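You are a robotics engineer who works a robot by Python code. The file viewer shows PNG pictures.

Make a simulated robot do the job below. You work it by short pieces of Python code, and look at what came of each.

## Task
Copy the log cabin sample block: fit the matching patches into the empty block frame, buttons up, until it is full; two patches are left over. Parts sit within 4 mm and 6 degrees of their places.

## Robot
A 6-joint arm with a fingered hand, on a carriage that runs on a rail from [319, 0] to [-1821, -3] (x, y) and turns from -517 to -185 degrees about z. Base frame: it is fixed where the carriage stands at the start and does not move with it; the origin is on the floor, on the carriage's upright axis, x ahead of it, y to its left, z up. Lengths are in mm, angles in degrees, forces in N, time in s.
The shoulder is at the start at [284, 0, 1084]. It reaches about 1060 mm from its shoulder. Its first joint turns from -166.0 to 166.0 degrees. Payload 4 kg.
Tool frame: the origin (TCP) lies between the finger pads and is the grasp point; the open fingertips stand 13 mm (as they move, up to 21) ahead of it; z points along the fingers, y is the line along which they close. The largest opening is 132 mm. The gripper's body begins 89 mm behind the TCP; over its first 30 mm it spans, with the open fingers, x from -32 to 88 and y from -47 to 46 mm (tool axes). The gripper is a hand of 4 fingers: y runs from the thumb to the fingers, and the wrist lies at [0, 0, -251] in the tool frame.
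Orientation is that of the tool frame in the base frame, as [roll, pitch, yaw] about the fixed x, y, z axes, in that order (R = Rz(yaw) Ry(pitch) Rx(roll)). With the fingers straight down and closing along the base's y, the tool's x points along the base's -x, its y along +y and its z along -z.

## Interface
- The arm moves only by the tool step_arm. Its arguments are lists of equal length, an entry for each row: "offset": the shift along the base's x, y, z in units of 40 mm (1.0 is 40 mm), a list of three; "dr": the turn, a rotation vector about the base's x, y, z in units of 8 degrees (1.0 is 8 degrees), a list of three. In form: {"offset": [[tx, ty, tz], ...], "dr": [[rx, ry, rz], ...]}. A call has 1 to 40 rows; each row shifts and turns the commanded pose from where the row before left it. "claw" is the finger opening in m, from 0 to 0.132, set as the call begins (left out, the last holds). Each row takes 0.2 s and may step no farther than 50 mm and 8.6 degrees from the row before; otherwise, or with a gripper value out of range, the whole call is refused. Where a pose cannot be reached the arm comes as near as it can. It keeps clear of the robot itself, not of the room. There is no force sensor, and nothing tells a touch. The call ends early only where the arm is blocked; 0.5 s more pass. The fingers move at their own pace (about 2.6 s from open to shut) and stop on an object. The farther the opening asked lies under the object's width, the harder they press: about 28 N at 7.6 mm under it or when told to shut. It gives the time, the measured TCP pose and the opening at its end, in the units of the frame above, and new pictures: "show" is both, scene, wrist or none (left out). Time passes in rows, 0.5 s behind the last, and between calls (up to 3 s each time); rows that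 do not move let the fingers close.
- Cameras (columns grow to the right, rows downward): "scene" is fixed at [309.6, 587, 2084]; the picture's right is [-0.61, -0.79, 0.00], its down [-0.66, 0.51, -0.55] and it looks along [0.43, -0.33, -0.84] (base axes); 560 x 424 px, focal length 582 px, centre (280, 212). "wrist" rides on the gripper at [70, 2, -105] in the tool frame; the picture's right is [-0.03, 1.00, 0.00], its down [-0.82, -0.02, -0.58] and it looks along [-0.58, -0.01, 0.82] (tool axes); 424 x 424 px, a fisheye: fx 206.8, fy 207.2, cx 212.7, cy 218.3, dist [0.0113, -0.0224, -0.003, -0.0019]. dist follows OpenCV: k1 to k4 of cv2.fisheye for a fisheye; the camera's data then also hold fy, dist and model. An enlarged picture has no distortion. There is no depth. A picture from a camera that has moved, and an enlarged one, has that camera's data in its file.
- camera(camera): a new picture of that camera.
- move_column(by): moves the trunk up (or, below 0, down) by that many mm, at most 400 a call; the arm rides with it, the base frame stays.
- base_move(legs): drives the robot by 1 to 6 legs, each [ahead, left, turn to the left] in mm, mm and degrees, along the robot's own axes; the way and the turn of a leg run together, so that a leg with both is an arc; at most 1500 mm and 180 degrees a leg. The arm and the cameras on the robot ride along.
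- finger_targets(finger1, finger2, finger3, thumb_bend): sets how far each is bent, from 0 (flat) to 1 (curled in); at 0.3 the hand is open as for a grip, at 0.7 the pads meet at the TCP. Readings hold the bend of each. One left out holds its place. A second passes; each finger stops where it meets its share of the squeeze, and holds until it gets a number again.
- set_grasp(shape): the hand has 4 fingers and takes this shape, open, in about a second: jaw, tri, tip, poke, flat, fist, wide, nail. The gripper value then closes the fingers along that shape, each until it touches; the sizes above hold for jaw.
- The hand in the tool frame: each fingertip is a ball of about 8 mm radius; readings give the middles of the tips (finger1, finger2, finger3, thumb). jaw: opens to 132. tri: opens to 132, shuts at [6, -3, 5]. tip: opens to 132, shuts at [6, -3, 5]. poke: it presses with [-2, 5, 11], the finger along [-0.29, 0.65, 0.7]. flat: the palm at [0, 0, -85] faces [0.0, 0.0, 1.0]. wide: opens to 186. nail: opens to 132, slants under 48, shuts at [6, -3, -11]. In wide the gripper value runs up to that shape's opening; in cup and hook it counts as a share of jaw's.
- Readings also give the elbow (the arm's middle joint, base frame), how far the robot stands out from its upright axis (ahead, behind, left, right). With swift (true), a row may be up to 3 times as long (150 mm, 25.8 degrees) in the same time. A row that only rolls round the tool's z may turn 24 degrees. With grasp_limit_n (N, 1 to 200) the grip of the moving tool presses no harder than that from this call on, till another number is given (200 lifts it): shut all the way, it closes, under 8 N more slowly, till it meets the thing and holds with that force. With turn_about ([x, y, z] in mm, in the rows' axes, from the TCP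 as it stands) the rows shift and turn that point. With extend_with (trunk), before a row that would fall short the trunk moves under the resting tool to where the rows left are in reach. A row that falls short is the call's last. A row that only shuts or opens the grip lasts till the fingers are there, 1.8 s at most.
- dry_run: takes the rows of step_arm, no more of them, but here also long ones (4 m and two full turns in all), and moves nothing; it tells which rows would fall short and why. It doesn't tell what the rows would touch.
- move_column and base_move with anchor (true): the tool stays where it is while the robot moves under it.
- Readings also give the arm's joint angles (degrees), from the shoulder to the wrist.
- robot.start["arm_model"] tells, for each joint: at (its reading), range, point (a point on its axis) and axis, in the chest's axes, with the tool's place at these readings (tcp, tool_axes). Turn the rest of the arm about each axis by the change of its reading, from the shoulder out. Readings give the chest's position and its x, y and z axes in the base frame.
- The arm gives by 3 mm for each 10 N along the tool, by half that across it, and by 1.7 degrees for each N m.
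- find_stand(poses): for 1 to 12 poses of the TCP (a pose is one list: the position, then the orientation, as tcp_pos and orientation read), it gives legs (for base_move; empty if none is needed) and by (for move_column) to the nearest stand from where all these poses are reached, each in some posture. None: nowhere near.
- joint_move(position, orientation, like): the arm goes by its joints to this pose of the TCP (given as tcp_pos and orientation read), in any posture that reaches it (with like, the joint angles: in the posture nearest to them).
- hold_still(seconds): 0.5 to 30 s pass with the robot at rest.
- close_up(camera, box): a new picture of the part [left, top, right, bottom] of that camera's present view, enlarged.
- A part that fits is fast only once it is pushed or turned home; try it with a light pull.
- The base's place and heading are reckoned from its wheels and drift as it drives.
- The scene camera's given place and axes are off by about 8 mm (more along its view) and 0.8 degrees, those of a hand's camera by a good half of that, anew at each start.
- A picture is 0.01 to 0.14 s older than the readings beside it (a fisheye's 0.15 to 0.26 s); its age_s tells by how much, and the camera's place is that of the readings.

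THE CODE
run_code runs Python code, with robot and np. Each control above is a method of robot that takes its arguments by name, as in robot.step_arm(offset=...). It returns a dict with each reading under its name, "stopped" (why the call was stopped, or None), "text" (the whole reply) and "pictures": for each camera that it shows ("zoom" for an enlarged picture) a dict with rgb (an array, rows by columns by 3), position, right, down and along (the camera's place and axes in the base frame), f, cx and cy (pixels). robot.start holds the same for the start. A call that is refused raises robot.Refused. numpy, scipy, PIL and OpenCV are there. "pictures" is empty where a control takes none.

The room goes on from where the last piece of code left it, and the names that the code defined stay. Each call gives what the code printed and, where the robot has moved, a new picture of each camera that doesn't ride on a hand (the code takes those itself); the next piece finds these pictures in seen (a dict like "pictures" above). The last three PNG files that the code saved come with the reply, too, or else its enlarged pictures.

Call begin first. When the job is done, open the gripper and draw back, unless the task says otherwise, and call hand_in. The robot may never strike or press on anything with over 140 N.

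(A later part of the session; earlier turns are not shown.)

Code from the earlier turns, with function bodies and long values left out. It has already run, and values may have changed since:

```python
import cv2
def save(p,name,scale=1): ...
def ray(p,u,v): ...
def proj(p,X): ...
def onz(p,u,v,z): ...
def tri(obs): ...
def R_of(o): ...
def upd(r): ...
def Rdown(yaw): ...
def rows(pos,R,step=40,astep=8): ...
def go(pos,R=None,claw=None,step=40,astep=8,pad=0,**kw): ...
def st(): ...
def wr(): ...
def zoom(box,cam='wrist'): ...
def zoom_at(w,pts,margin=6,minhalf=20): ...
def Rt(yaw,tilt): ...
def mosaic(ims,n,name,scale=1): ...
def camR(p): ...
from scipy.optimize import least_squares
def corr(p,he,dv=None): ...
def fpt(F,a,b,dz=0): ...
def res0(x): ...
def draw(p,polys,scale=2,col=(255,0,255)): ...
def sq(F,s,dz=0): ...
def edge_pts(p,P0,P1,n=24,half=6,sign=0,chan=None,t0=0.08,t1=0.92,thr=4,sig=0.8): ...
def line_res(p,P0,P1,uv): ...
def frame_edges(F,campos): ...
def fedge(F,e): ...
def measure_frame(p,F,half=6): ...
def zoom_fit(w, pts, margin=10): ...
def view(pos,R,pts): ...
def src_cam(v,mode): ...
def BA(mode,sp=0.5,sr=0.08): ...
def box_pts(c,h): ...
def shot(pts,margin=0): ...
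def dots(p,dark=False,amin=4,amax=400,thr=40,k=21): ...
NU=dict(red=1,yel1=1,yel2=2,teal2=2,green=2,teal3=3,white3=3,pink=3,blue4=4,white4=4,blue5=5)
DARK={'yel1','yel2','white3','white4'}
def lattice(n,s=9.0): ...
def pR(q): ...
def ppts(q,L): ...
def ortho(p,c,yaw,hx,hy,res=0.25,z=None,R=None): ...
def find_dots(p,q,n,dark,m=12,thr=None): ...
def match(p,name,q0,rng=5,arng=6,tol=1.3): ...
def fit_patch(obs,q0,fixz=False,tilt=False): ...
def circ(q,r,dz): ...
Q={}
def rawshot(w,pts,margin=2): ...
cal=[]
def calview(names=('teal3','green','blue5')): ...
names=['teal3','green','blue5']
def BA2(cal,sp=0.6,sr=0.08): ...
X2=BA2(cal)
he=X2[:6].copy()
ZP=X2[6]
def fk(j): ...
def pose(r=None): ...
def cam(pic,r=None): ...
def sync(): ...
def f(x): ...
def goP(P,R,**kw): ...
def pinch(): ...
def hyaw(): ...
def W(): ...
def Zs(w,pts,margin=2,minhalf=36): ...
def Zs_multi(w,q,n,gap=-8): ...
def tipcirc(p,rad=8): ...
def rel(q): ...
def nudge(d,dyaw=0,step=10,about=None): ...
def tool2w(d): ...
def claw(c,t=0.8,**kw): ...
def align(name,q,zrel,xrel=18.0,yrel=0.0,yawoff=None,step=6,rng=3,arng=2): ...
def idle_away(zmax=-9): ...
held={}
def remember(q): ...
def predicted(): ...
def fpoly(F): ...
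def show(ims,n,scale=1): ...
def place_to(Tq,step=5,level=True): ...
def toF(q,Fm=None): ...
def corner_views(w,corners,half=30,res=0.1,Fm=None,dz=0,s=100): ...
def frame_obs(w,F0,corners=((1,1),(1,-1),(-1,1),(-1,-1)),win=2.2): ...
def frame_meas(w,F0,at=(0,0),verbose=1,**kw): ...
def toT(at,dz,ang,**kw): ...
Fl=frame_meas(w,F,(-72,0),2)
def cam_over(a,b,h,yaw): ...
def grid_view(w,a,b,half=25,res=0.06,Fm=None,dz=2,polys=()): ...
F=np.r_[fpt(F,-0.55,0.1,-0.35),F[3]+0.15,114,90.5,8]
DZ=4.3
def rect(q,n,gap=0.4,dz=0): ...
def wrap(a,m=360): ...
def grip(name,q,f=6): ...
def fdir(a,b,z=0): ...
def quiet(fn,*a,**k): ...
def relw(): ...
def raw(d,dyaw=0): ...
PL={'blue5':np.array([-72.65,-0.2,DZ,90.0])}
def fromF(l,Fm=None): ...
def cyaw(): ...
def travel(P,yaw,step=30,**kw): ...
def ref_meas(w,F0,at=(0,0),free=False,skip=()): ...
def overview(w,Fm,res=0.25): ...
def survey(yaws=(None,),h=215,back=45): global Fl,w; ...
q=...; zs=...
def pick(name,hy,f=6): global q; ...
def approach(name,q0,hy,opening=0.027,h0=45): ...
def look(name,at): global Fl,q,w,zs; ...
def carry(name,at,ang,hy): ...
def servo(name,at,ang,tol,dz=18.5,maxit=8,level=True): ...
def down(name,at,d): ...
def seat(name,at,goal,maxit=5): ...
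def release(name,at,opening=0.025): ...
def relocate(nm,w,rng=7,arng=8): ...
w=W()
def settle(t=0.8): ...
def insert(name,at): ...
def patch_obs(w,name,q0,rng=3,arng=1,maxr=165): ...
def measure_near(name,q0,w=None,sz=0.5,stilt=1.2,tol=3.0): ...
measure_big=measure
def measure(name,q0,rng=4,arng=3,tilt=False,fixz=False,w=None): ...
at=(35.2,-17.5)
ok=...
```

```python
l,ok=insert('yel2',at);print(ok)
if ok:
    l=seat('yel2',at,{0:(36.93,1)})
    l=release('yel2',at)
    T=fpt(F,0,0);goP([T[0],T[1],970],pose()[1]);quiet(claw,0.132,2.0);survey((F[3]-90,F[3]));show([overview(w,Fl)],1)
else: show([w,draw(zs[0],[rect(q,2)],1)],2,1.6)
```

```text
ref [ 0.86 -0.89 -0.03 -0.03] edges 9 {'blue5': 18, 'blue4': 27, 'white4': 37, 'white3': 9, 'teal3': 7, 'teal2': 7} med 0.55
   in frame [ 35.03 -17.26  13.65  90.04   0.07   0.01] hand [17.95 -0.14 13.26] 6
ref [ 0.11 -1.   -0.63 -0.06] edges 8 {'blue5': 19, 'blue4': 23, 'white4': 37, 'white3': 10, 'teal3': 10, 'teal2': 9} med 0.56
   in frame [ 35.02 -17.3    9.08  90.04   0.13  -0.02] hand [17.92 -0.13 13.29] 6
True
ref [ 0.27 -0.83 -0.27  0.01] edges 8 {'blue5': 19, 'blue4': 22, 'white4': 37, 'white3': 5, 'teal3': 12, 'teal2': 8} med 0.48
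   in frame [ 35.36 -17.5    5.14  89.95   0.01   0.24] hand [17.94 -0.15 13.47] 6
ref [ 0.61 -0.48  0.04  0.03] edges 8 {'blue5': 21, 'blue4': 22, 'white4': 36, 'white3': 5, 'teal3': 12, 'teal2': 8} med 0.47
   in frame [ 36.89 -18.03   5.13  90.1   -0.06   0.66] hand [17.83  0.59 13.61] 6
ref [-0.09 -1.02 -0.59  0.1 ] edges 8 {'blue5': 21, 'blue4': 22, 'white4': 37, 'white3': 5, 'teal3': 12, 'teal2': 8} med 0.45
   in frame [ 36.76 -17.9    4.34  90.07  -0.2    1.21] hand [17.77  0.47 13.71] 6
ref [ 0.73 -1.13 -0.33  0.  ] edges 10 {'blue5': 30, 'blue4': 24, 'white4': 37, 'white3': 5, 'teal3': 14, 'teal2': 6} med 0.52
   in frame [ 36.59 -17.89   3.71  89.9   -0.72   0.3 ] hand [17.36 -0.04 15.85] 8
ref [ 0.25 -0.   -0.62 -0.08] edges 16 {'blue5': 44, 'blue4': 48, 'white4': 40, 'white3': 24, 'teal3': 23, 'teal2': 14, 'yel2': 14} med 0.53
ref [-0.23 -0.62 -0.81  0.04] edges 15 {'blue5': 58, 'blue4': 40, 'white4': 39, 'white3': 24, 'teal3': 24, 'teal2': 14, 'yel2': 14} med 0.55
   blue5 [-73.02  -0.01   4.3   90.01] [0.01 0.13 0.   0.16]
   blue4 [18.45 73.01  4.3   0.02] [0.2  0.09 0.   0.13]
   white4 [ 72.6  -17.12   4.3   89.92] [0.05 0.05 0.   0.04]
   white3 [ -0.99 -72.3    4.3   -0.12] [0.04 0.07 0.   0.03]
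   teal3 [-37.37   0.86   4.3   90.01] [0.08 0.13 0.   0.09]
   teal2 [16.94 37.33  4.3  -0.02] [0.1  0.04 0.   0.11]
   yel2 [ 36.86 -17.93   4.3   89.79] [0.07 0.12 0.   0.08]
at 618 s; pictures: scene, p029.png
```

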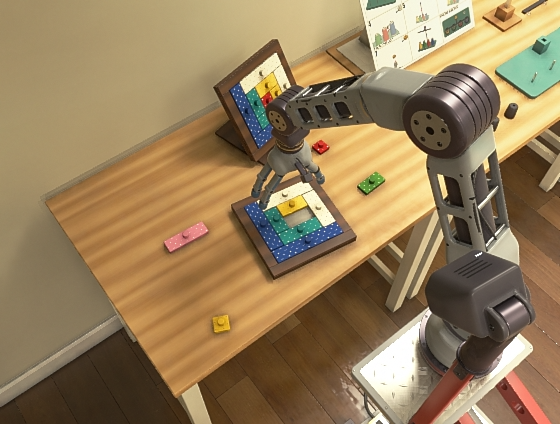

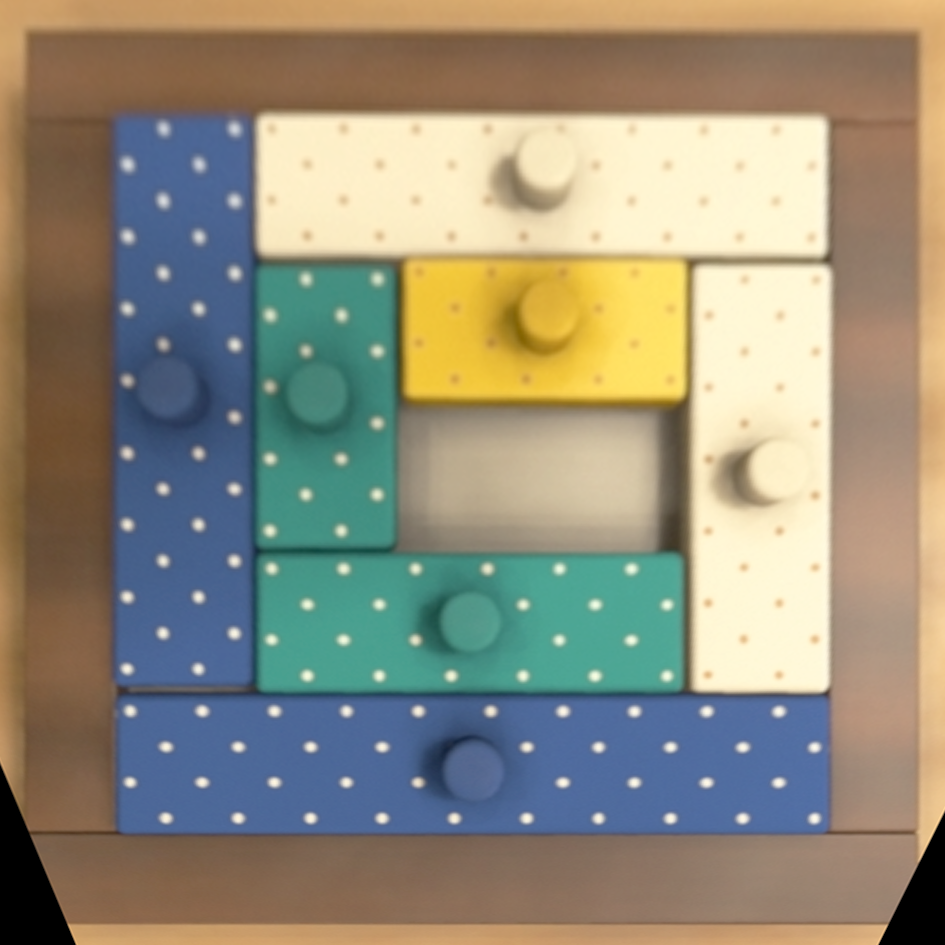

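```python
quiet(claw,0.027,1.5)
def pick_small(name,hy):
    global q
    q0=Q[name];P=pinch()
    travel([q0[0],q0[1],960],hy);settle()
    q=approach(name,q0,hy);Q[name]=q.copy();q=grip(name,q,6)
    z0=Zs(W(),box_pts(pinch(),25))
    idle_away()
    q,zs,obs=measure(name,q,rng=4,tilt=True);remember(q);print('   after idle',rel(q))
    nudge([0,0,8],step=4);settle(0.6)
    q,zs,obs=measure(name,predicted(),rng=4,arng=3,tilt=True);remember(q);print('   lifted',rel(q))
    show([z0,draw(zs[0],[rect(q,1),rect(q,1,dz=-12)],1),W()],3,1.4)
    return rel(q)[2]<16
travel([940,-100,970],-176.8);settle()
ok=pick_small('red',Q['red'][3]-270);print(ok)
```

```text
red [1034.483 -131.33   871.432   93.186] rms 0.13 [6]
   rel [17.961  1.267 31.251] dyaw -0.18 6
   rel [16.998  0.519 16.681] dyaw -0.16 6
   rel [18.374 -0.127 16.373]
   down [18.296 -0.165 15.172]
claw 0.0 w 7.3 [[18.0, 11.9, 6.2], [-18.1, 3.4, 4.6], [-18.7, -6.6, 4.8], [19.2, -14.0, 4.9]] [0.68, 0.71, 0.7, 0.66]
red [1033.943 -131.396  872.269   93.125    0.52     0.556] n 3 rms 0.09
   gripped [18.071 -0.811 15.101]
idle 16 [[18.0, 11.9, 6.2], [-18.8, 90.6, -2.3], [-18.1, -102.4, -11.8], [19.2, -14.0, 4.9]] [0.68, 0.13, 0.01, 0.66]
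red [1033.943 -131.329  872.27    93.205    0.324    0.47 ] n 3 rms 0.02
   after idle [18.075 -0.878 15.1  ]
red [1034.139 -131.376  879.685   93.195    0.274    0.381] n 3 rms 0.01
   lifted [18.074 -0.881 15.1  ]
True
at 660 s; pictures: scene, p030.png
```

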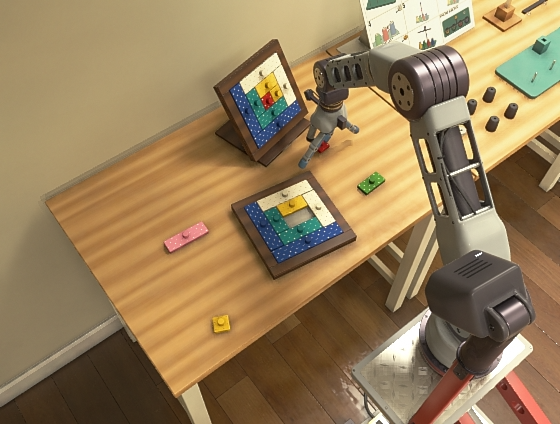

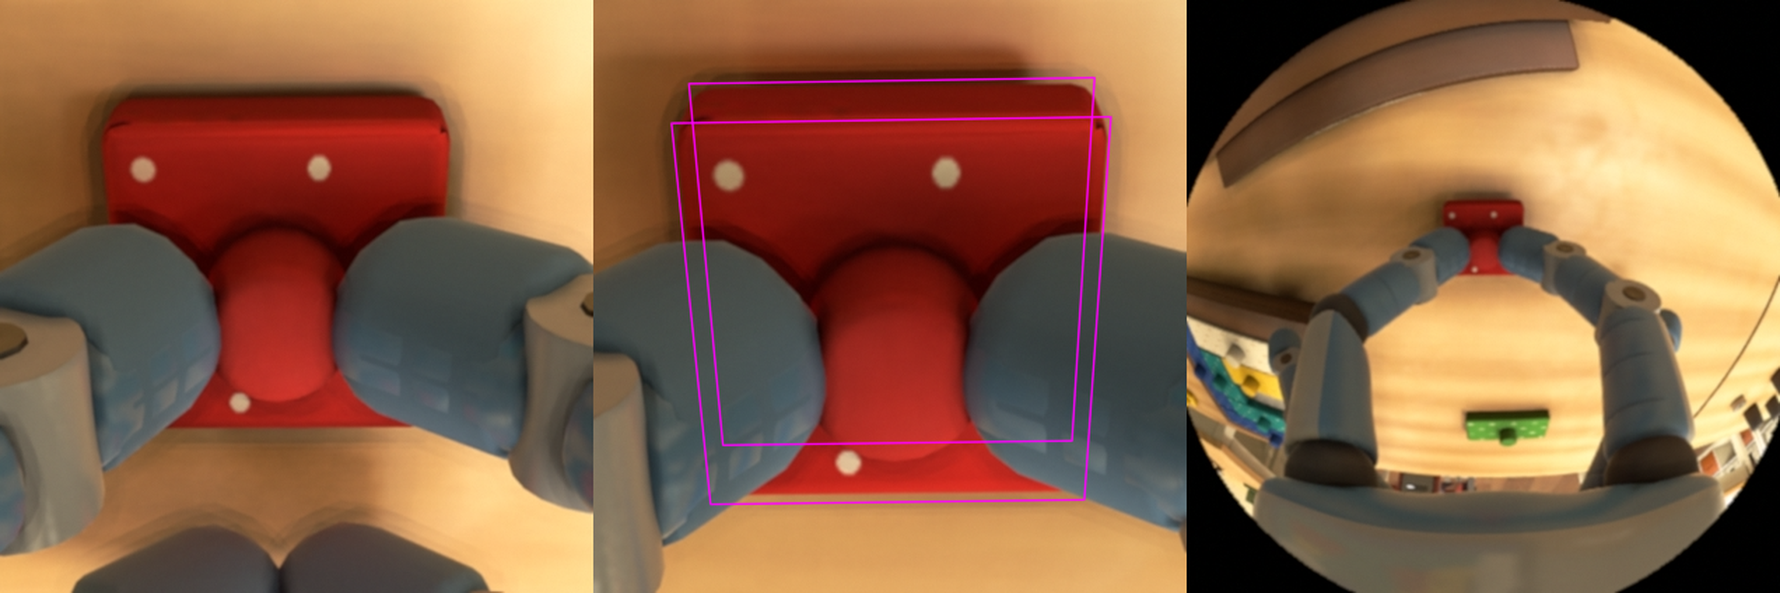

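```python
def servo(name,at,ang,tol,dz=18.5,maxit=8,level=True):
    l=toF(q,Fl)
    toT(at,dz,ang,level=False);l=look(name,at)
    for k in range(maxit):
        e=np.array(at)-l[:2];ey=wrap(ang-l[3],90)
        if abs(e[0])<tol[0] and abs(e[1])<tol[1] and abs(ey)<0.7: return l,True
        g=0.8 if k<3 else 0.55
        nudge(fdir(e[0]*g,e[1]*g,0),ey*0.8 if abs(ey)>=0.7 else 0,about=held['t']);settle(0.6);l=look(name,at)
    return l,False
at=(-0.25,-0.3)
l=carry('red',at,90,F[3]-180)
l,ok=servo('red',at,90,(0.4,0.7));print(ok)
show([w,draw(zs[0],[rect(q,1)],1)],2,1.6)
```

```text
SHORT 3.520717489560059 0.2547412066971942 t: 663.9
tcp_pos: [867.3, 83.2, 949.3]
orientation: [-180.0, 0.1, -9.4]
width: 11.1
shape: fingers
bend: [0.68, 0.13, 0.01, 0.66]
fingertips: [[18.0, 11.9, 6.2], [-18.8, 90.6, -2.3], [-18.1, -102.4, -11.8], [19.2, -14.0, 4.9]]
joint angles: [-10.5, 20.2, 0.0, 120.7, 0.2, 39.2, 109.7]
elbow: [601.6, 
ref [ 0.71 -0.34 -0.07  0.01] edges 2 {'blue5': 33, 'blue4': 18, 'white4': 34, 'white3': 15, 'teal3': 11, 'teal2': 11, 'yel2': 14} med 0.54
   in frame [-0.03  1.99 22.7  90.13  0.02  0.62] hand [18.11 -0.93 15.05] 3
ref [ 0.27 -0.83 -0.65 -0.1 ] edges 2 {'blue5': 33, 'blue4': 20, 'white4': 20, 'white3': 14, 'teal3': 12, 'teal2': 12, 'yel2': 14} med 0.53
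   in frame [-0.04 -0.28 18.94 90.16  0.19  0.74] hand [18.13 -0.89 14.88] 3
True
at 667 s; pictures: scene, p031.png
```

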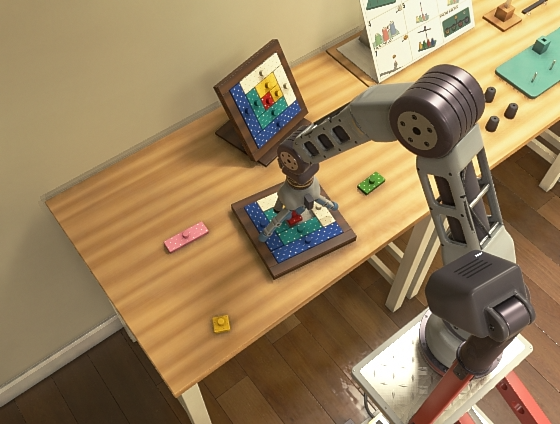

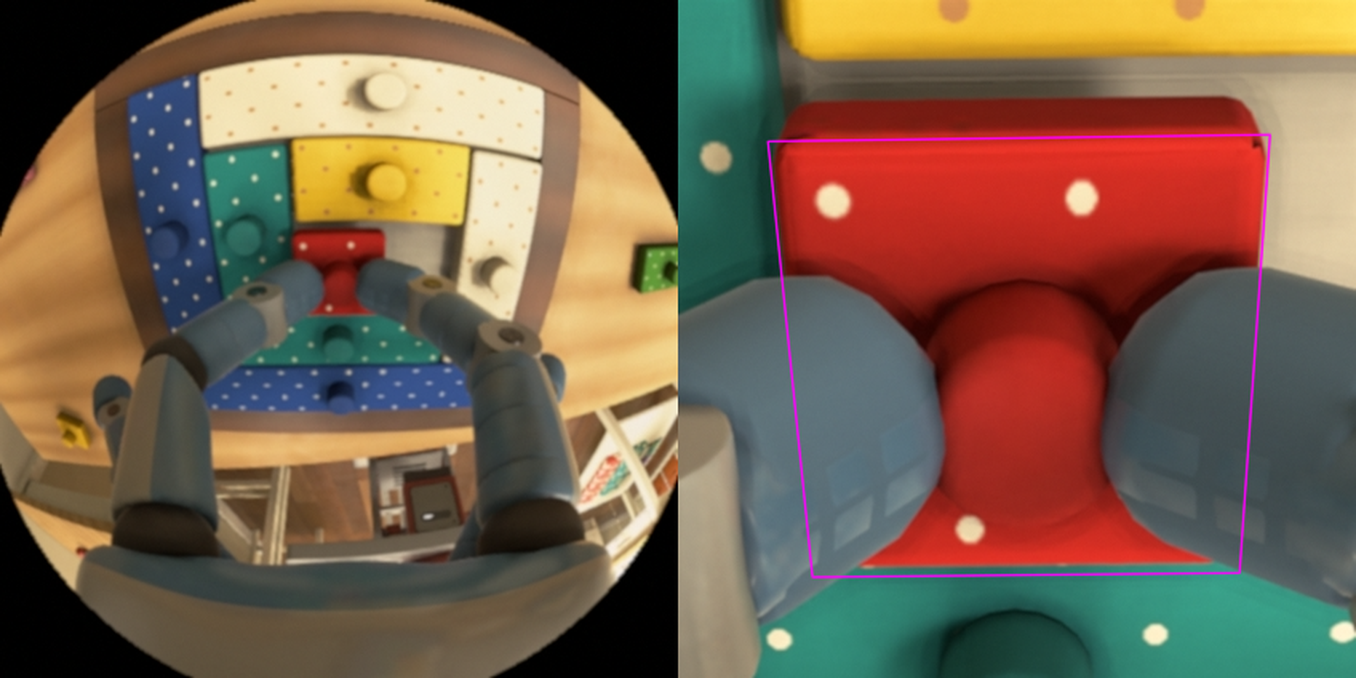

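```python
def release_small(name,at):
    l=toF(q,Fl)
    if l[2]>DZ+0.55: l=down(name,at,1)
    for k in range(5):
        r=upd(robot.finger_targets(finger1=0.63,thumb_bend=0.63));t=r['fingertips'];print(t)
        if t[0][1]>17.2 and t[3][1]<-17.2: break
    settle();l=look(name,at);PL[name]=np.array([l[0],l[1],DZ,l[3]])
    upd(robot.step_arm(offset=[[0,0,4/40]]*4,dr=[[0,0,0]]*4));settle()
    qq,zs,obs=measure(name,q[:4],rng=4);print('after rise',toF(qq,Fl))
    assert qq[2]<F[2]+7
    upd(robot.step_arm(offset=[[0,0,15/40]]*4,dr=[[0,0,0]]*4,grasp_limit_n=200));upd(robot.set_grasp(shape='tip'));settle()
l,ok=insert('red',at);print(ok)
if ok:
    l=seat('red',at,{1:(1.68,1)})
    release_small('red',at)
    survey((F[3]-90,F[3]));show([overview(w,Fl)],1)
else: show([w,draw(zs[0],[rect(q,1)],1)],2,1.6)
```

```text
ref [ 0.16 -1.24 -0.59 -0.09] edges 2 {'blue5': 34, 'blue4': 20, 'white4': 20, 'white3': 11, 'teal3': 15, 'teal2': 11, 'yel2': 14} med 0.53
   in frame [ 0.43  0.26 13.75 90.15  0.15  0.79] hand [18.16 -0.89 14.83] 3
ref [ 0.23 -1.17 -0.42 -0.08] edges 2 {'blue5': 35, 'blue4': 19, 'white3': 11, 'teal3': 15, 'teal2': 10, 'yel2': 14} med 0.43
   in frame [ 0.39  0.23  9.92 90.15  0.13  0.83] hand [18.16 -0.91 14.88] 3
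True
ref [ 0.75 -0.95  0.2  -0.08] edges 2 {'blue5': 34, 'blue4': 19, 'white3': 15, 'teal3': 15, 'teal2': 10, 'yel2': 14} med 0.50
   in frame [ 0.43  0.22  4.94 90.15  0.1   0.8 ] hand [18.15 -0.91 14.88] 3
ref [ 0.27 -0.93 -0.59 -0.1 ] edges 2 {'blue5': 34, 'blue4': 19, 'white3': 14, 'teal3': 15, 'teal2': 10, 'yel2': 14} med 0.49
   in frame [ 0.04  1.58  4.91 90.17  0.2   0.81] hand [18.15 -0.91 14.88] 3
ref [ 0.37 -0.87 -0.4  -0.1 ] edges 2 {'blue5': 34, 'blue4': 19, 'white3': 14, 'teal3': 16, 'teal2': 10, 'yel2': 14} med 0.49
   in frame [ 0.06  1.57  3.92 90.17  0.19  0.86] hand [18.15 -0.91 14.88] 3
[[17.7, 18.8, 6.0], [-18.8, 90.6, -2.3], [-18.1, -102.4, -11.8], [19.2, -17.0, 3.5]]
[[17.7, 18.8, 6.0], [-18.8, 90.6, -2.3], [-18.1, -102.4, -11.8], [19.4, -16.1, 3.8]]
[[17.7, 18.8, 6.0], [-18.8, 90.6, -2.3], [-18.1, -102.4, -11.8], [19.4, -16.1, 3.8]]
[[17.7, 18.8, 6.0], [-18.8, 90.6, -2.3], [-18.1, -102.4, -11.8], [19.4, -16.1, 3.8]]
[[17.7, 18.8, 6.0], [-18.8, 90.6, -2.3], [-18.1, -102.4, -11.8], [19.4, -16.1, 3.8]]
ref [ 0.38 -0.89 -0.44 -0.08] edges 2 {'blue5': 36, 'blue4': 18, 'white3': 14, 'teal3': 17, 'teal2': 9, 'yel2': 14} med 0.48
   in frame [-0.04  1.24  3.46 90.03  0.51  0.24] hand [18.06 -0.57 15.38] 5
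red [888.548  82.887 888.106  80.762   0.      0.   ] n 5 rms 0.22
after rise [ 0.057  1.514  4.02  90.009]
ref [ 0.74 -0.02 -0.38 -0.15] edges 16 {'blue5': 44, 'blue4': 48, 'white4': 40, 'white3': 24, 'teal3': 23, 'teal2': 14, 'yel2': 14, 'red': 6} med 0.55
ref [-0.51 -0.3  -0.31 -0.08] edges 15 {'blue5': 58, 'blue4': 40, 'white4': 39, 'white3': 24, 'teal3': 24, 'teal2': 14, 'yel2': 14, 'red': 6} med 0.52
   blue5 [-73.22  -0.1    4.3   90.08] [0.08 0.12 0.   0.23]
   blue4 [18.15 73.04  4.3   0.07] [0.27 0.06 0.   0.25]
   white4 [ 72.45 -17.04   4.3   89.96] [0.09 0.21 0.   0.07]
   white3 [ -1.15 -72.32   4.3   -0.09] [0.11 0.02 0.   0.09]
   teal3 [-37.62   0.83   4.3   90.05] [0.1  0.06 0.   0.16]
   teal2 [16.69 37.39  4.3   0.04] [0.22 0.1  0.   0.16]
   yel2 [ 36.61 -17.9    4.3   89.84] [0.06 0.13 0.   0.13]
   red [ 0.13  1.2   4.3  90.  ] [0.08 0.06 0.   0.15]
at 694 s; pictures: scene, p032.png
```

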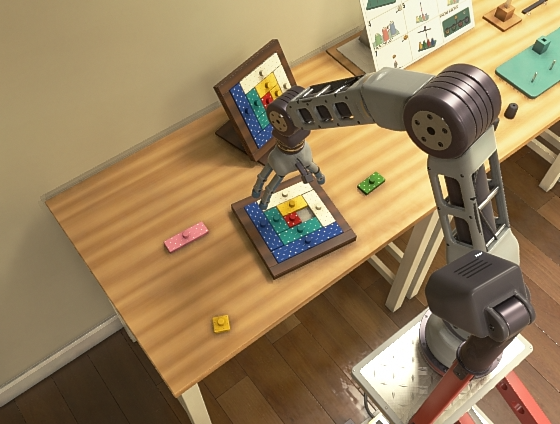

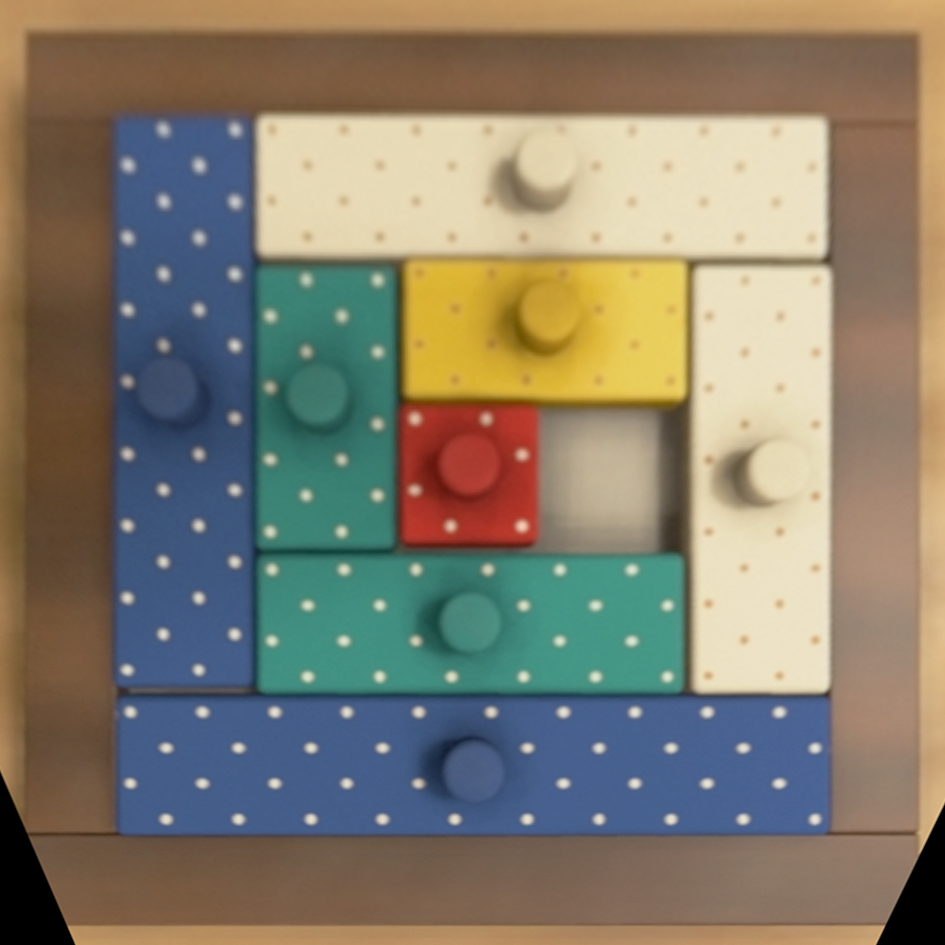

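```python
travel([900,-40,1060],12);settle()
sync();go([930,-75,1080],Rt(12,-35));settle()
w=W();c=np.array([1165,-55,975.])
uv=proj(w,c);print(uv)
z1=Zs(w,[c+[0,a*115,b*105] for a in(-1,1) for b in(-1,1)],margin=0)
z2=Zs(w,[c+[0,a*55,b*50] for a in(-1,1) for b in(-1,1)],margin=0,minhalf=30)
show([np.rot90(k['rgb'],2) for k in(z1,z2)],2,2)
```

```text
[197.542 205.16 ]
at 699 s; pictures: scene, p033.png
```

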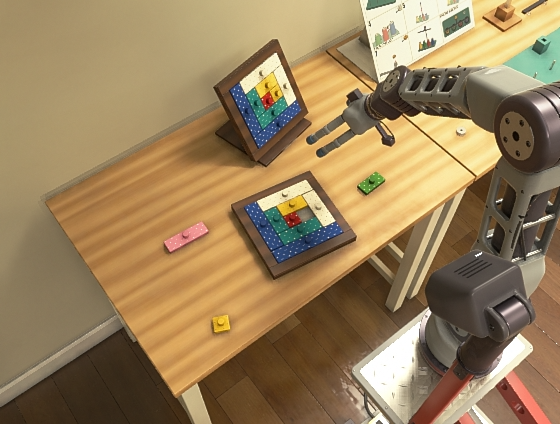

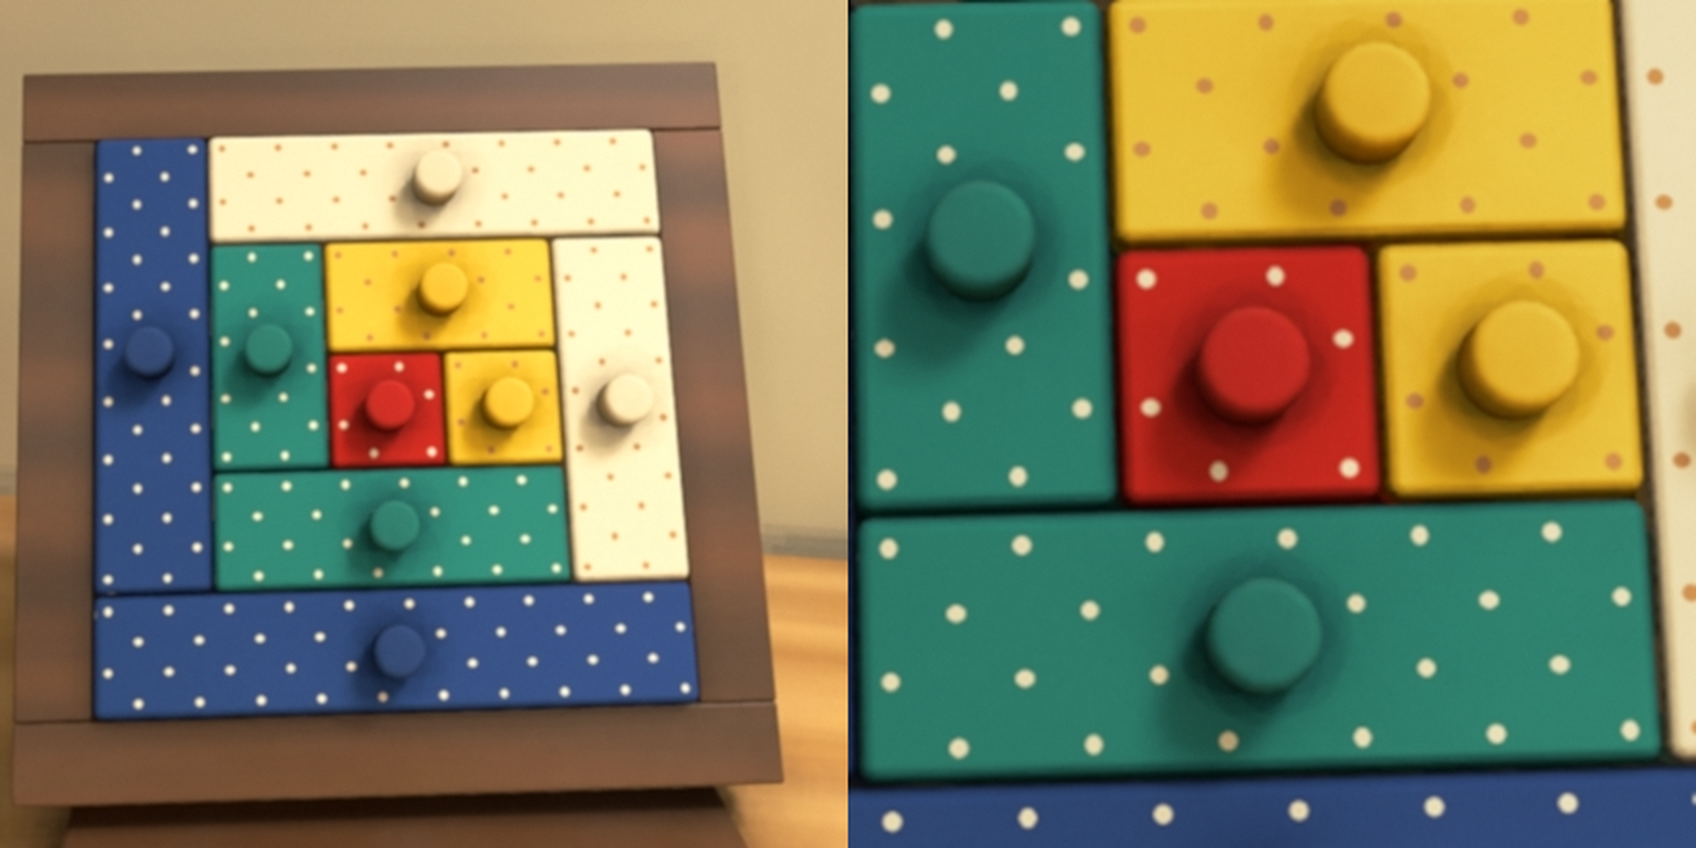

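```python
sync();go([880,40,1050],Rdown(0));settle()
quiet(claw,0.027,2.0)
ok=pick_small('yel1',Q['yel1'][3]-180);print(ok)
```

```text
yel1 [777.73  372.914 870.525 153.495] rms 0.25 [6]
   rel [18.072 -0.475 29.607] dyaw -0.16 6
   rel [17.207  1.499 15.763] dyaw -0.28 6
   rel [18.519  0.769 15.382]
   rel [17.784 -0.423 15.261]
   down [17.835 -0.426 15.216]
claw 0.0 w 6.4 [[17.3, 14.6, 4.8], [-18.0, 8.7, 4.5], [-18.0, -4.1, 3.4], [19.0, -11.6, 5.4]] [0.67, 0.7, 0.71, 0.67]
yel1 [778.566 374.827 870.961 153.445   0.328   0.335] n 2 rms 0.15
   gripped [17.318  1.431 14.742]
idle 16 [[17.3, 14.6, 4.8], [-18.0, 98.3, -8.4], [-17.4, -94.1, -4.4], [19.0, -11.6, 5.4]] [0.67, 0.05, 0.09, 0.68]
yel1 [778.639 374.798 870.753 153.106   0.881   0.12 ] n 3 rms 0.07
   after idle [17.24   1.435 14.95 ]
yel1 [777.327 373.552 878.5   153.177   0.881  -0.102] n 3 rms 0.03
   lifted [17.247  1.471 14.897]
True
at 738 s; pictures: scene, p034.png
```

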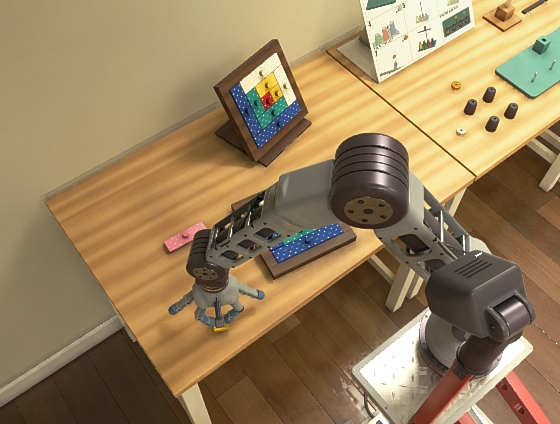

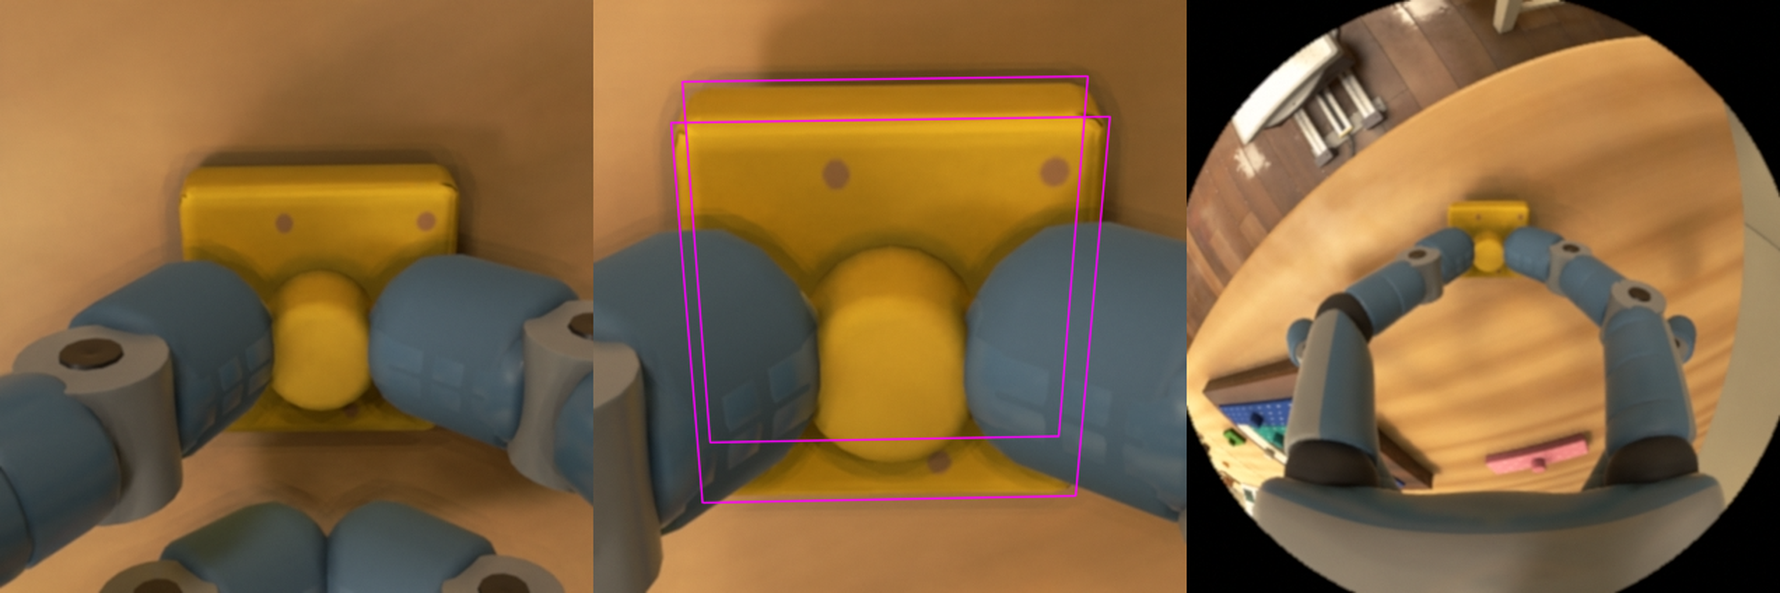

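```python
for nm in('green','teal3','blue5'):
    out=[]
    for i,d in enumerate(cal[:15]):
        if nm not in d['obs']: continue
        z,L,uv=d['obs'][nm];c=corr(z,he,X2[16+6*i:22+6*i]);k=names.index(nm);q0=X2[7+3*k:10+3*k]
        s=least_squares(lambda x:(proj(c,ppts([x[0],x[1],ZP,x[2]],L*[x[3]/9,x[4]/9,1]))-uv).ravel(),[*q0,9,9],loss='soft_l1',f_scale=0.3);out.append(s.x[3:])
    print(nm,np.mean(out,0),np.std(out,0))
```

```text
green [8.998 8.941] [0.006 0.004]
teal3 [9.004 8.949] [0.005 0.008]
blue5 [9.01  8.933] [0.007 0.012]
at 738 s; pictures: none, as the robot has not moved
```

```python
lattice0=lattice
def lattice(n): return lattice0(n)*[{1:8.94,2:8.995,3:9.005,4:9.01,5:9.012}[n]/9,8.94/9,1]
q=predicted()
for k in range(3): q,zs,obs=measure('yel1',q,rng=4,tilt=True)
remember(q);print(rel(q))
at=(-0.52,-35.56)
l=carry('yel1',at,90,F[3]-90)
l,ok=servo('yel1',at,90,(0.5,0.35));print(ok,cyaw())
show([w,draw(zs[0],[rect(q,1)],1)],2,1.6)
```

```text
yel1 [777.033 373.659 879.206 153.084   0.979   0.097] n 3 rms 0.12
yel1 [777.    373.649 879.17  153.111   0.995   0.093] n 3 rms 0.01
yel1 [776.998 373.639 879.128 153.095   0.94    0.063] n 3 rms 0.01
[17.581  1.408 14.269]
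ref [ 0.91  0.31  0.16 -0.11] edges 5 {'blue5': 26, 'white4': 16, 'white3': 10, 'teal3': 21, 'teal2': 14, 'yel2': 11, 'red': 6} med 0.25
   in frame [ -0.36 -36.23  25.    89.95   4.08   0.21] hand [17.27  1.63 14.04] 3
ref [ 0.29 -0.02 -0.55 -0.06] edges 4 {'blue5': 26, 'white4': 16, 'white3': 11, 'teal3': 10, 'yel2': 9, 'red': 6} med 0.34
   in frame [ -1.27 -35.63  18.63  89.95   4.42   0.31] hand [17.32  1.64 13.8 ] 3
ref [-0.02 -0.18 -0.55 -0.05] edges 4 {'blue5': 26, 'white4': 16, 'white3': 10, 'teal3': 10, 'yel2': 9, 'red': 6} med 0.30
   in frame [  0.14 -35.19  18.71  89.9    4.6    0.24] hand [17.34  1.62 13.78] 3
ref [ 0.02 -0.19 -0.54 -0.05] edges 4 {'blue5': 26, 'white4': 16, 'white3': 10, 'teal3': 10, 'yel2': 9, 'red': 6} med 0.29
   in frame [  0.08 -35.18  18.7   89.89   4.64   0.21] hand [17.33  1.61 13.79] 3
ref [ 0.59  0.06 -0.15 -0.04] edges 4 {'blue5': 25, 'white4': 16, 'white3': 11, 'teal3': 21, 'yel2': 9, 'red': 6} med 0.27
   in frame [ -0.85 -34.69  18.7   89.9    4.52   0.2 ] hand [17.34  1.61 13.78] 3
ref [ 0.29 -0.03 -0.5  -0.07] edges 4 {'blue5': 26, 'white4': 16, 'white3': 11, 'teal3': 10, 'yel2': 9, 'red': 6} med 0.34
   in frame [ -1.3  -35.59  18.61  89.94   4.58   0.14] hand [17.34  1.6  13.77] 3
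ref [ 0.52 -0.11 -0.08 -0.05] edges 4 {'blue5': 26, 'white4': 15, 'white3': 11, 'teal3': 10, 'yel2': 9, 'red': 6} med 0.31
   in frame [ -0.38 -36.02  18.82  89.93   4.58   0.21] hand [17.39  1.65 13.58] 3
ref [ 0.54 -0.11 -0.08 -0.06] edges 4 {'blue5': 26, 'white4': 15, 'white3': 11, 'teal3': 10, 'yel2': 9, 'red': 6} med 0.30
   in frame [ -0.39 -36.01  18.88  89.94   4.71   0.12] hand [17.39  1.65 13.53] 3
ref [ 0.53 -0.13 -0.09 -0.06] edges 4 {'blue5': 26, 'white4': 15, 'white3': 11, 'teal3': 10, 'yel2': 9, 'red': 6} med 0.31
   in frame [ -0.41 -36.    18.79  89.92   4.82   0.09] hand [17.39  1.62 13.62] 3
ref [ 0.61  0.07 -0.07 -0.04] edges 4 {'blue5': 25, 'white4': 16, 'white3': 11, 'teal3': 20, 'yel2': 9, 'red': 6} med 0.26
   in frame [ -0.84 -34.65  18.82  89.91   4.53   0.2 ] hand [17.39  1.65 13.57] 3
False -98.49253234827415
at 754 s; pictures: scene, p035.png
```

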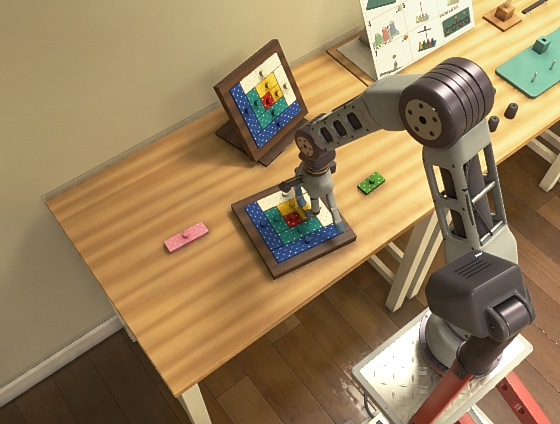

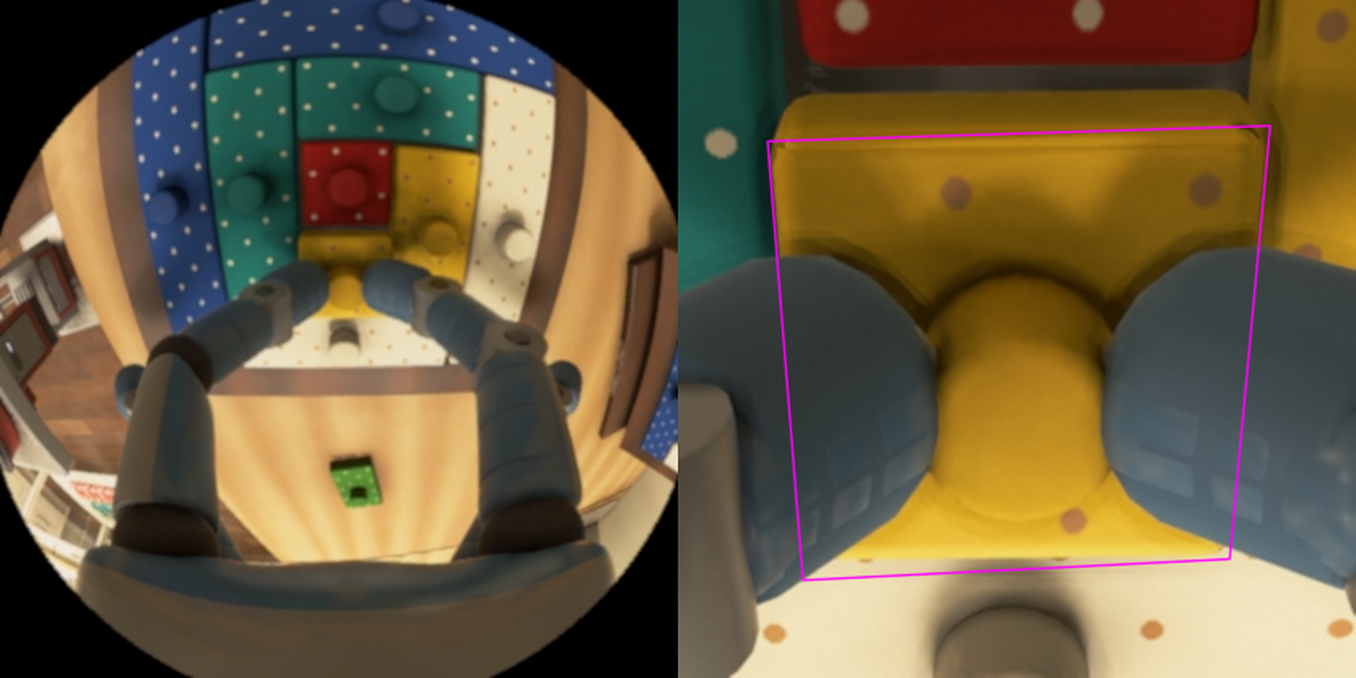

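```python
q0=predicted();q0[4:]=0
qq,zs,obs=measure_near('yel1',q0,stilt=0.01);z,Lk,uv=obs[0];print(Lk,uv,proj(z,ppts(qq,Lk)))
im=draw(z,[rect(qq,1)],2.4)
Dw=find_dots(z,q0,1,True,m=5)
for u in proj(z,Dw): cv2.circle(im,tuple(int(x) for x in (u+.5)*2.4),4,(0,0,255),-1)
for u in proj(z,ppts(qq,lattice(1))): cv2.circle(im,tuple(int(x) for x in (u+.5)*2.4),10,(0,255,255),1)
show([im],1);print(toF(qq,Fl),rel(qq))
```

```text
yel1 [882.179  48.159 902.702  81.055   0.      0.   ] n 3 rms 1.00
[[-13.41  -4.47   0.  ]
 [ 13.41 -13.41   0.  ]
 [ 13.41   4.47   0.  ]] [[242.927 325.678]
 [324.687 120.369]
 [172.319 125.376]] [[243.42  325.687]
 [324.838 122.111]
 [171.24  124.159]]
[ -0.904 -34.752  18.241  90.263   0.      0.   ] [17.288  1.573 14.149]
at 754 s; pictures: p036.png
```

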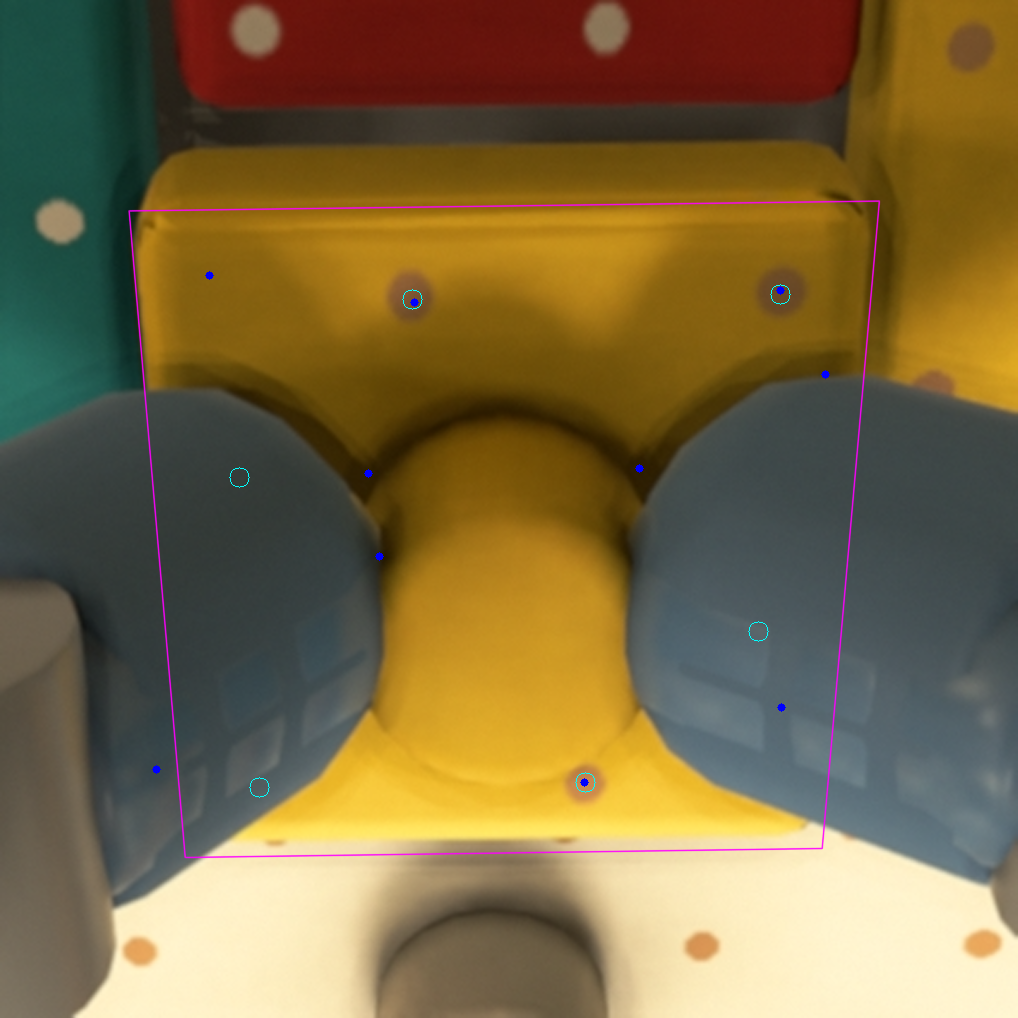

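```python
find_dots0=find_dots
def find_dots_y(p,q,n,m=5):
    im=p['rgb'].astype(float);c=(im[...,2]+4)/(im[...,1]+4)
    g=np.clip(c*400,0,255).astype(np.uint8);p2=dict(p);p2['rgb']=np.dstack([g,g,g])
    return find_dots0(p2,q,n,False,m=m,thr=10)
YEL=[False]
def find_dots(p,q,n,dark,m=12,thr=None):
    if dark and n==1: return find_dots_y(p,q,n,m)
    return find_dots0(p,q,n,dark,m,thr)
q=np.r_[qq[:4],0,0]
for k in range(3): q,zs,obs=measure('yel1',q,rng=4,tilt=True)
z,Lk,uv=obs[0];print(uv,proj(z,ppts(q,Lk)));remember(q);print(toF(q,Fl),rel(q))
l,ok=servo('yel1',at,90,(0.7,0.5),dz=18.5);print(ok)
show([draw(zs[0],[rect(q,1)],2)],1)
```

```text
yel1 [882.15   48.469 903.142  81.117  -0.309  -0.002] n 3 rms 0.09
yel1 [882.215  48.545 903.468  81.157  -0.464   0.028] n 3 rms 0.07
yel1 [882.177  48.572 903.464  81.146  -0.429  -0.127] n 3 rms 0.01
[[245.374 327.433]
 [326.926 123.285]
 [172.534 125.218]] [[245.382 327.448]
 [326.908 123.288]
 [172.546 125.202]]
[ -0.972 -34.344  19.003  90.353  -0.429  -0.127] [17.694  1.515 13.385]
ref [ 0.8  -0.22  0.17 -0.16] edges 4 {'blue5': 26, 'white4': 15, 'white3': 10, 'teal3': 10, 'yel2': 10, 'red': 6} med 0.31
   in frame [ -0.25 -36.37  17.85  89.86  -0.51  -0.19] hand [17.68  1.5  13.51] 3
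ref [ 0.77 -0.03  0.22 -0.06] edges 4 {'blue5': 25, 'white4': 15, 'white3': 13, 'teal3': 9, 'yel2': 9, 'red': 6} med 0.33
   in frame [ -0.63 -35.    17.87  89.86  -0.48  -0.16] hand [17.68  1.52 13.44] 3
ref [ 0.76 -0.19 -0.14 -0.15] edges 3 {'blue5': 25, 'white4': 15, 'white3': 10, 'teal3': 10, 'yel2': 9, 'red': 6} med 0.29
   in frame [  0.25 -35.48  17.79  89.87  -0.45  -0.22] hand [17.67  1.5  13.51] 3
ref [ 0.91 -0.04 -0.2  -0.06] edges 4 {'blue5': 25, 'white4': 16, 'white3': 11, 'teal3': 10, 'yel2': 10, 'red': 6} med 0.31
   in frame [ -1.09 -35.88  17.87  89.87  -0.54  -0.12] hand [17.68  1.52 13.44] 3
True
at 759 s; pictures: scene, p037.png
```

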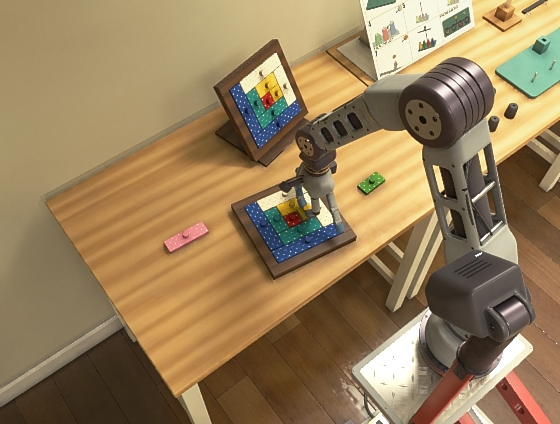

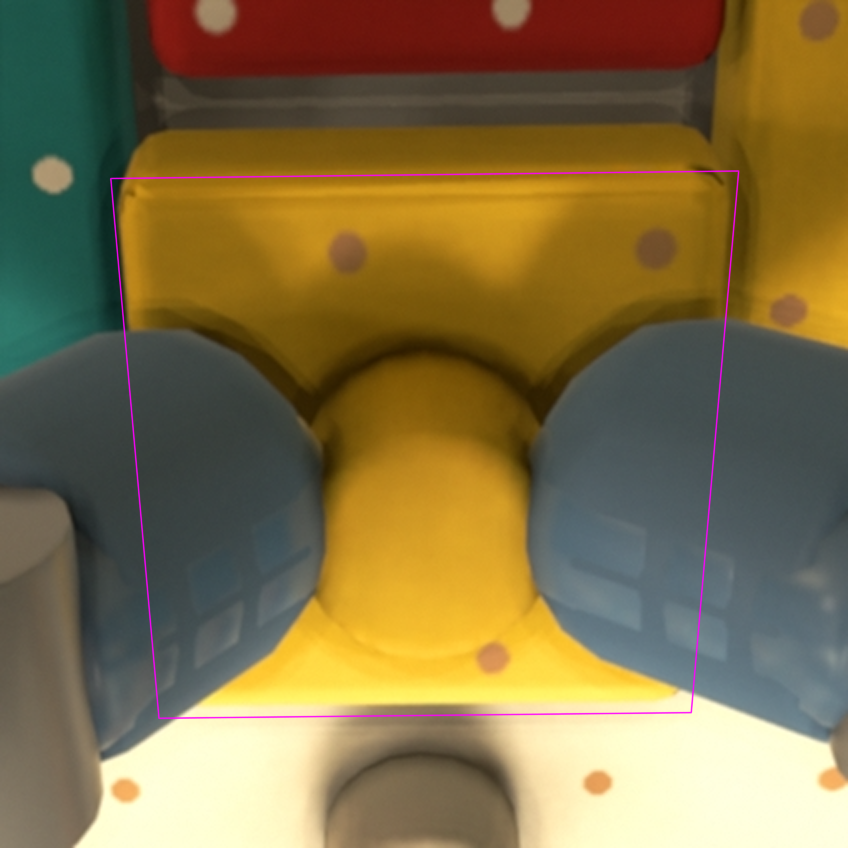

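```python
l0=toF(q,Fl);ok=True
for d in(3,4,4):
    lp=toF(q,Fl);l=down('yel1',at,d)
    if abs(l[4]-l0[4])>1.8 or abs(l[5]-l0[5])>1.8 or lp[2]-l[2]<d-1.3: ok=False;break
print(ok)
if ok:
    l=down('yel1',at,max(1,round(l[2]-DZ-0.1)))
show([w,draw(zs[0],[rect(q,1)],1)],2,1.6)
```

```text
ref [ 0.36 -0.17 -0.4  -0.13] edges 3 {'blue5': 25, 'white4': 16, 'white3': 15, 'teal3': 9, 'yel2': 9, 'red': 6} med 0.37
   in frame [ -1.02 -35.87  15.17  89.83  -0.41  -0.18] hand [17.68  1.49 13.51] 3
ref [ 0.5  -0.13 -0.27 -0.14] edges 3 {'blue5': 27, 'white4': 16, 'white3': 14, 'teal3': 9, 'yel2': 10, 'red': 6} med 0.32
   in frame [ -1.09 -35.88  11.54  89.85  -0.41  -0.06] hand [17.68  1.52 13.43] 3
ref [ 0.87 -0.02 -0.24 -0.14] edges 2 {'blue5': 26, 'white4': 15, 'white3': 15, 'teal3': 8, 'yel2': 9, 'red': 6} med 0.28
   in frame [ -1.04 -35.88   7.84  89.84  -0.47  -0.14] hand [17.68  1.49 13.5 ] 3
True
ref [ 0.23 -0.15 -0.5  -0.14] edges 1 {'blue5': 27, 'white4': 15, 'white3': 15, 'teal3': 8, 'yel2': 9, 'red': 6} med 0.27
   in frame [ -0.84 -35.86   4.55  89.86  -0.38   0.02] hand [17.66  1.52 13.46] 3
at 764 s; pictures: scene, p038.png
```

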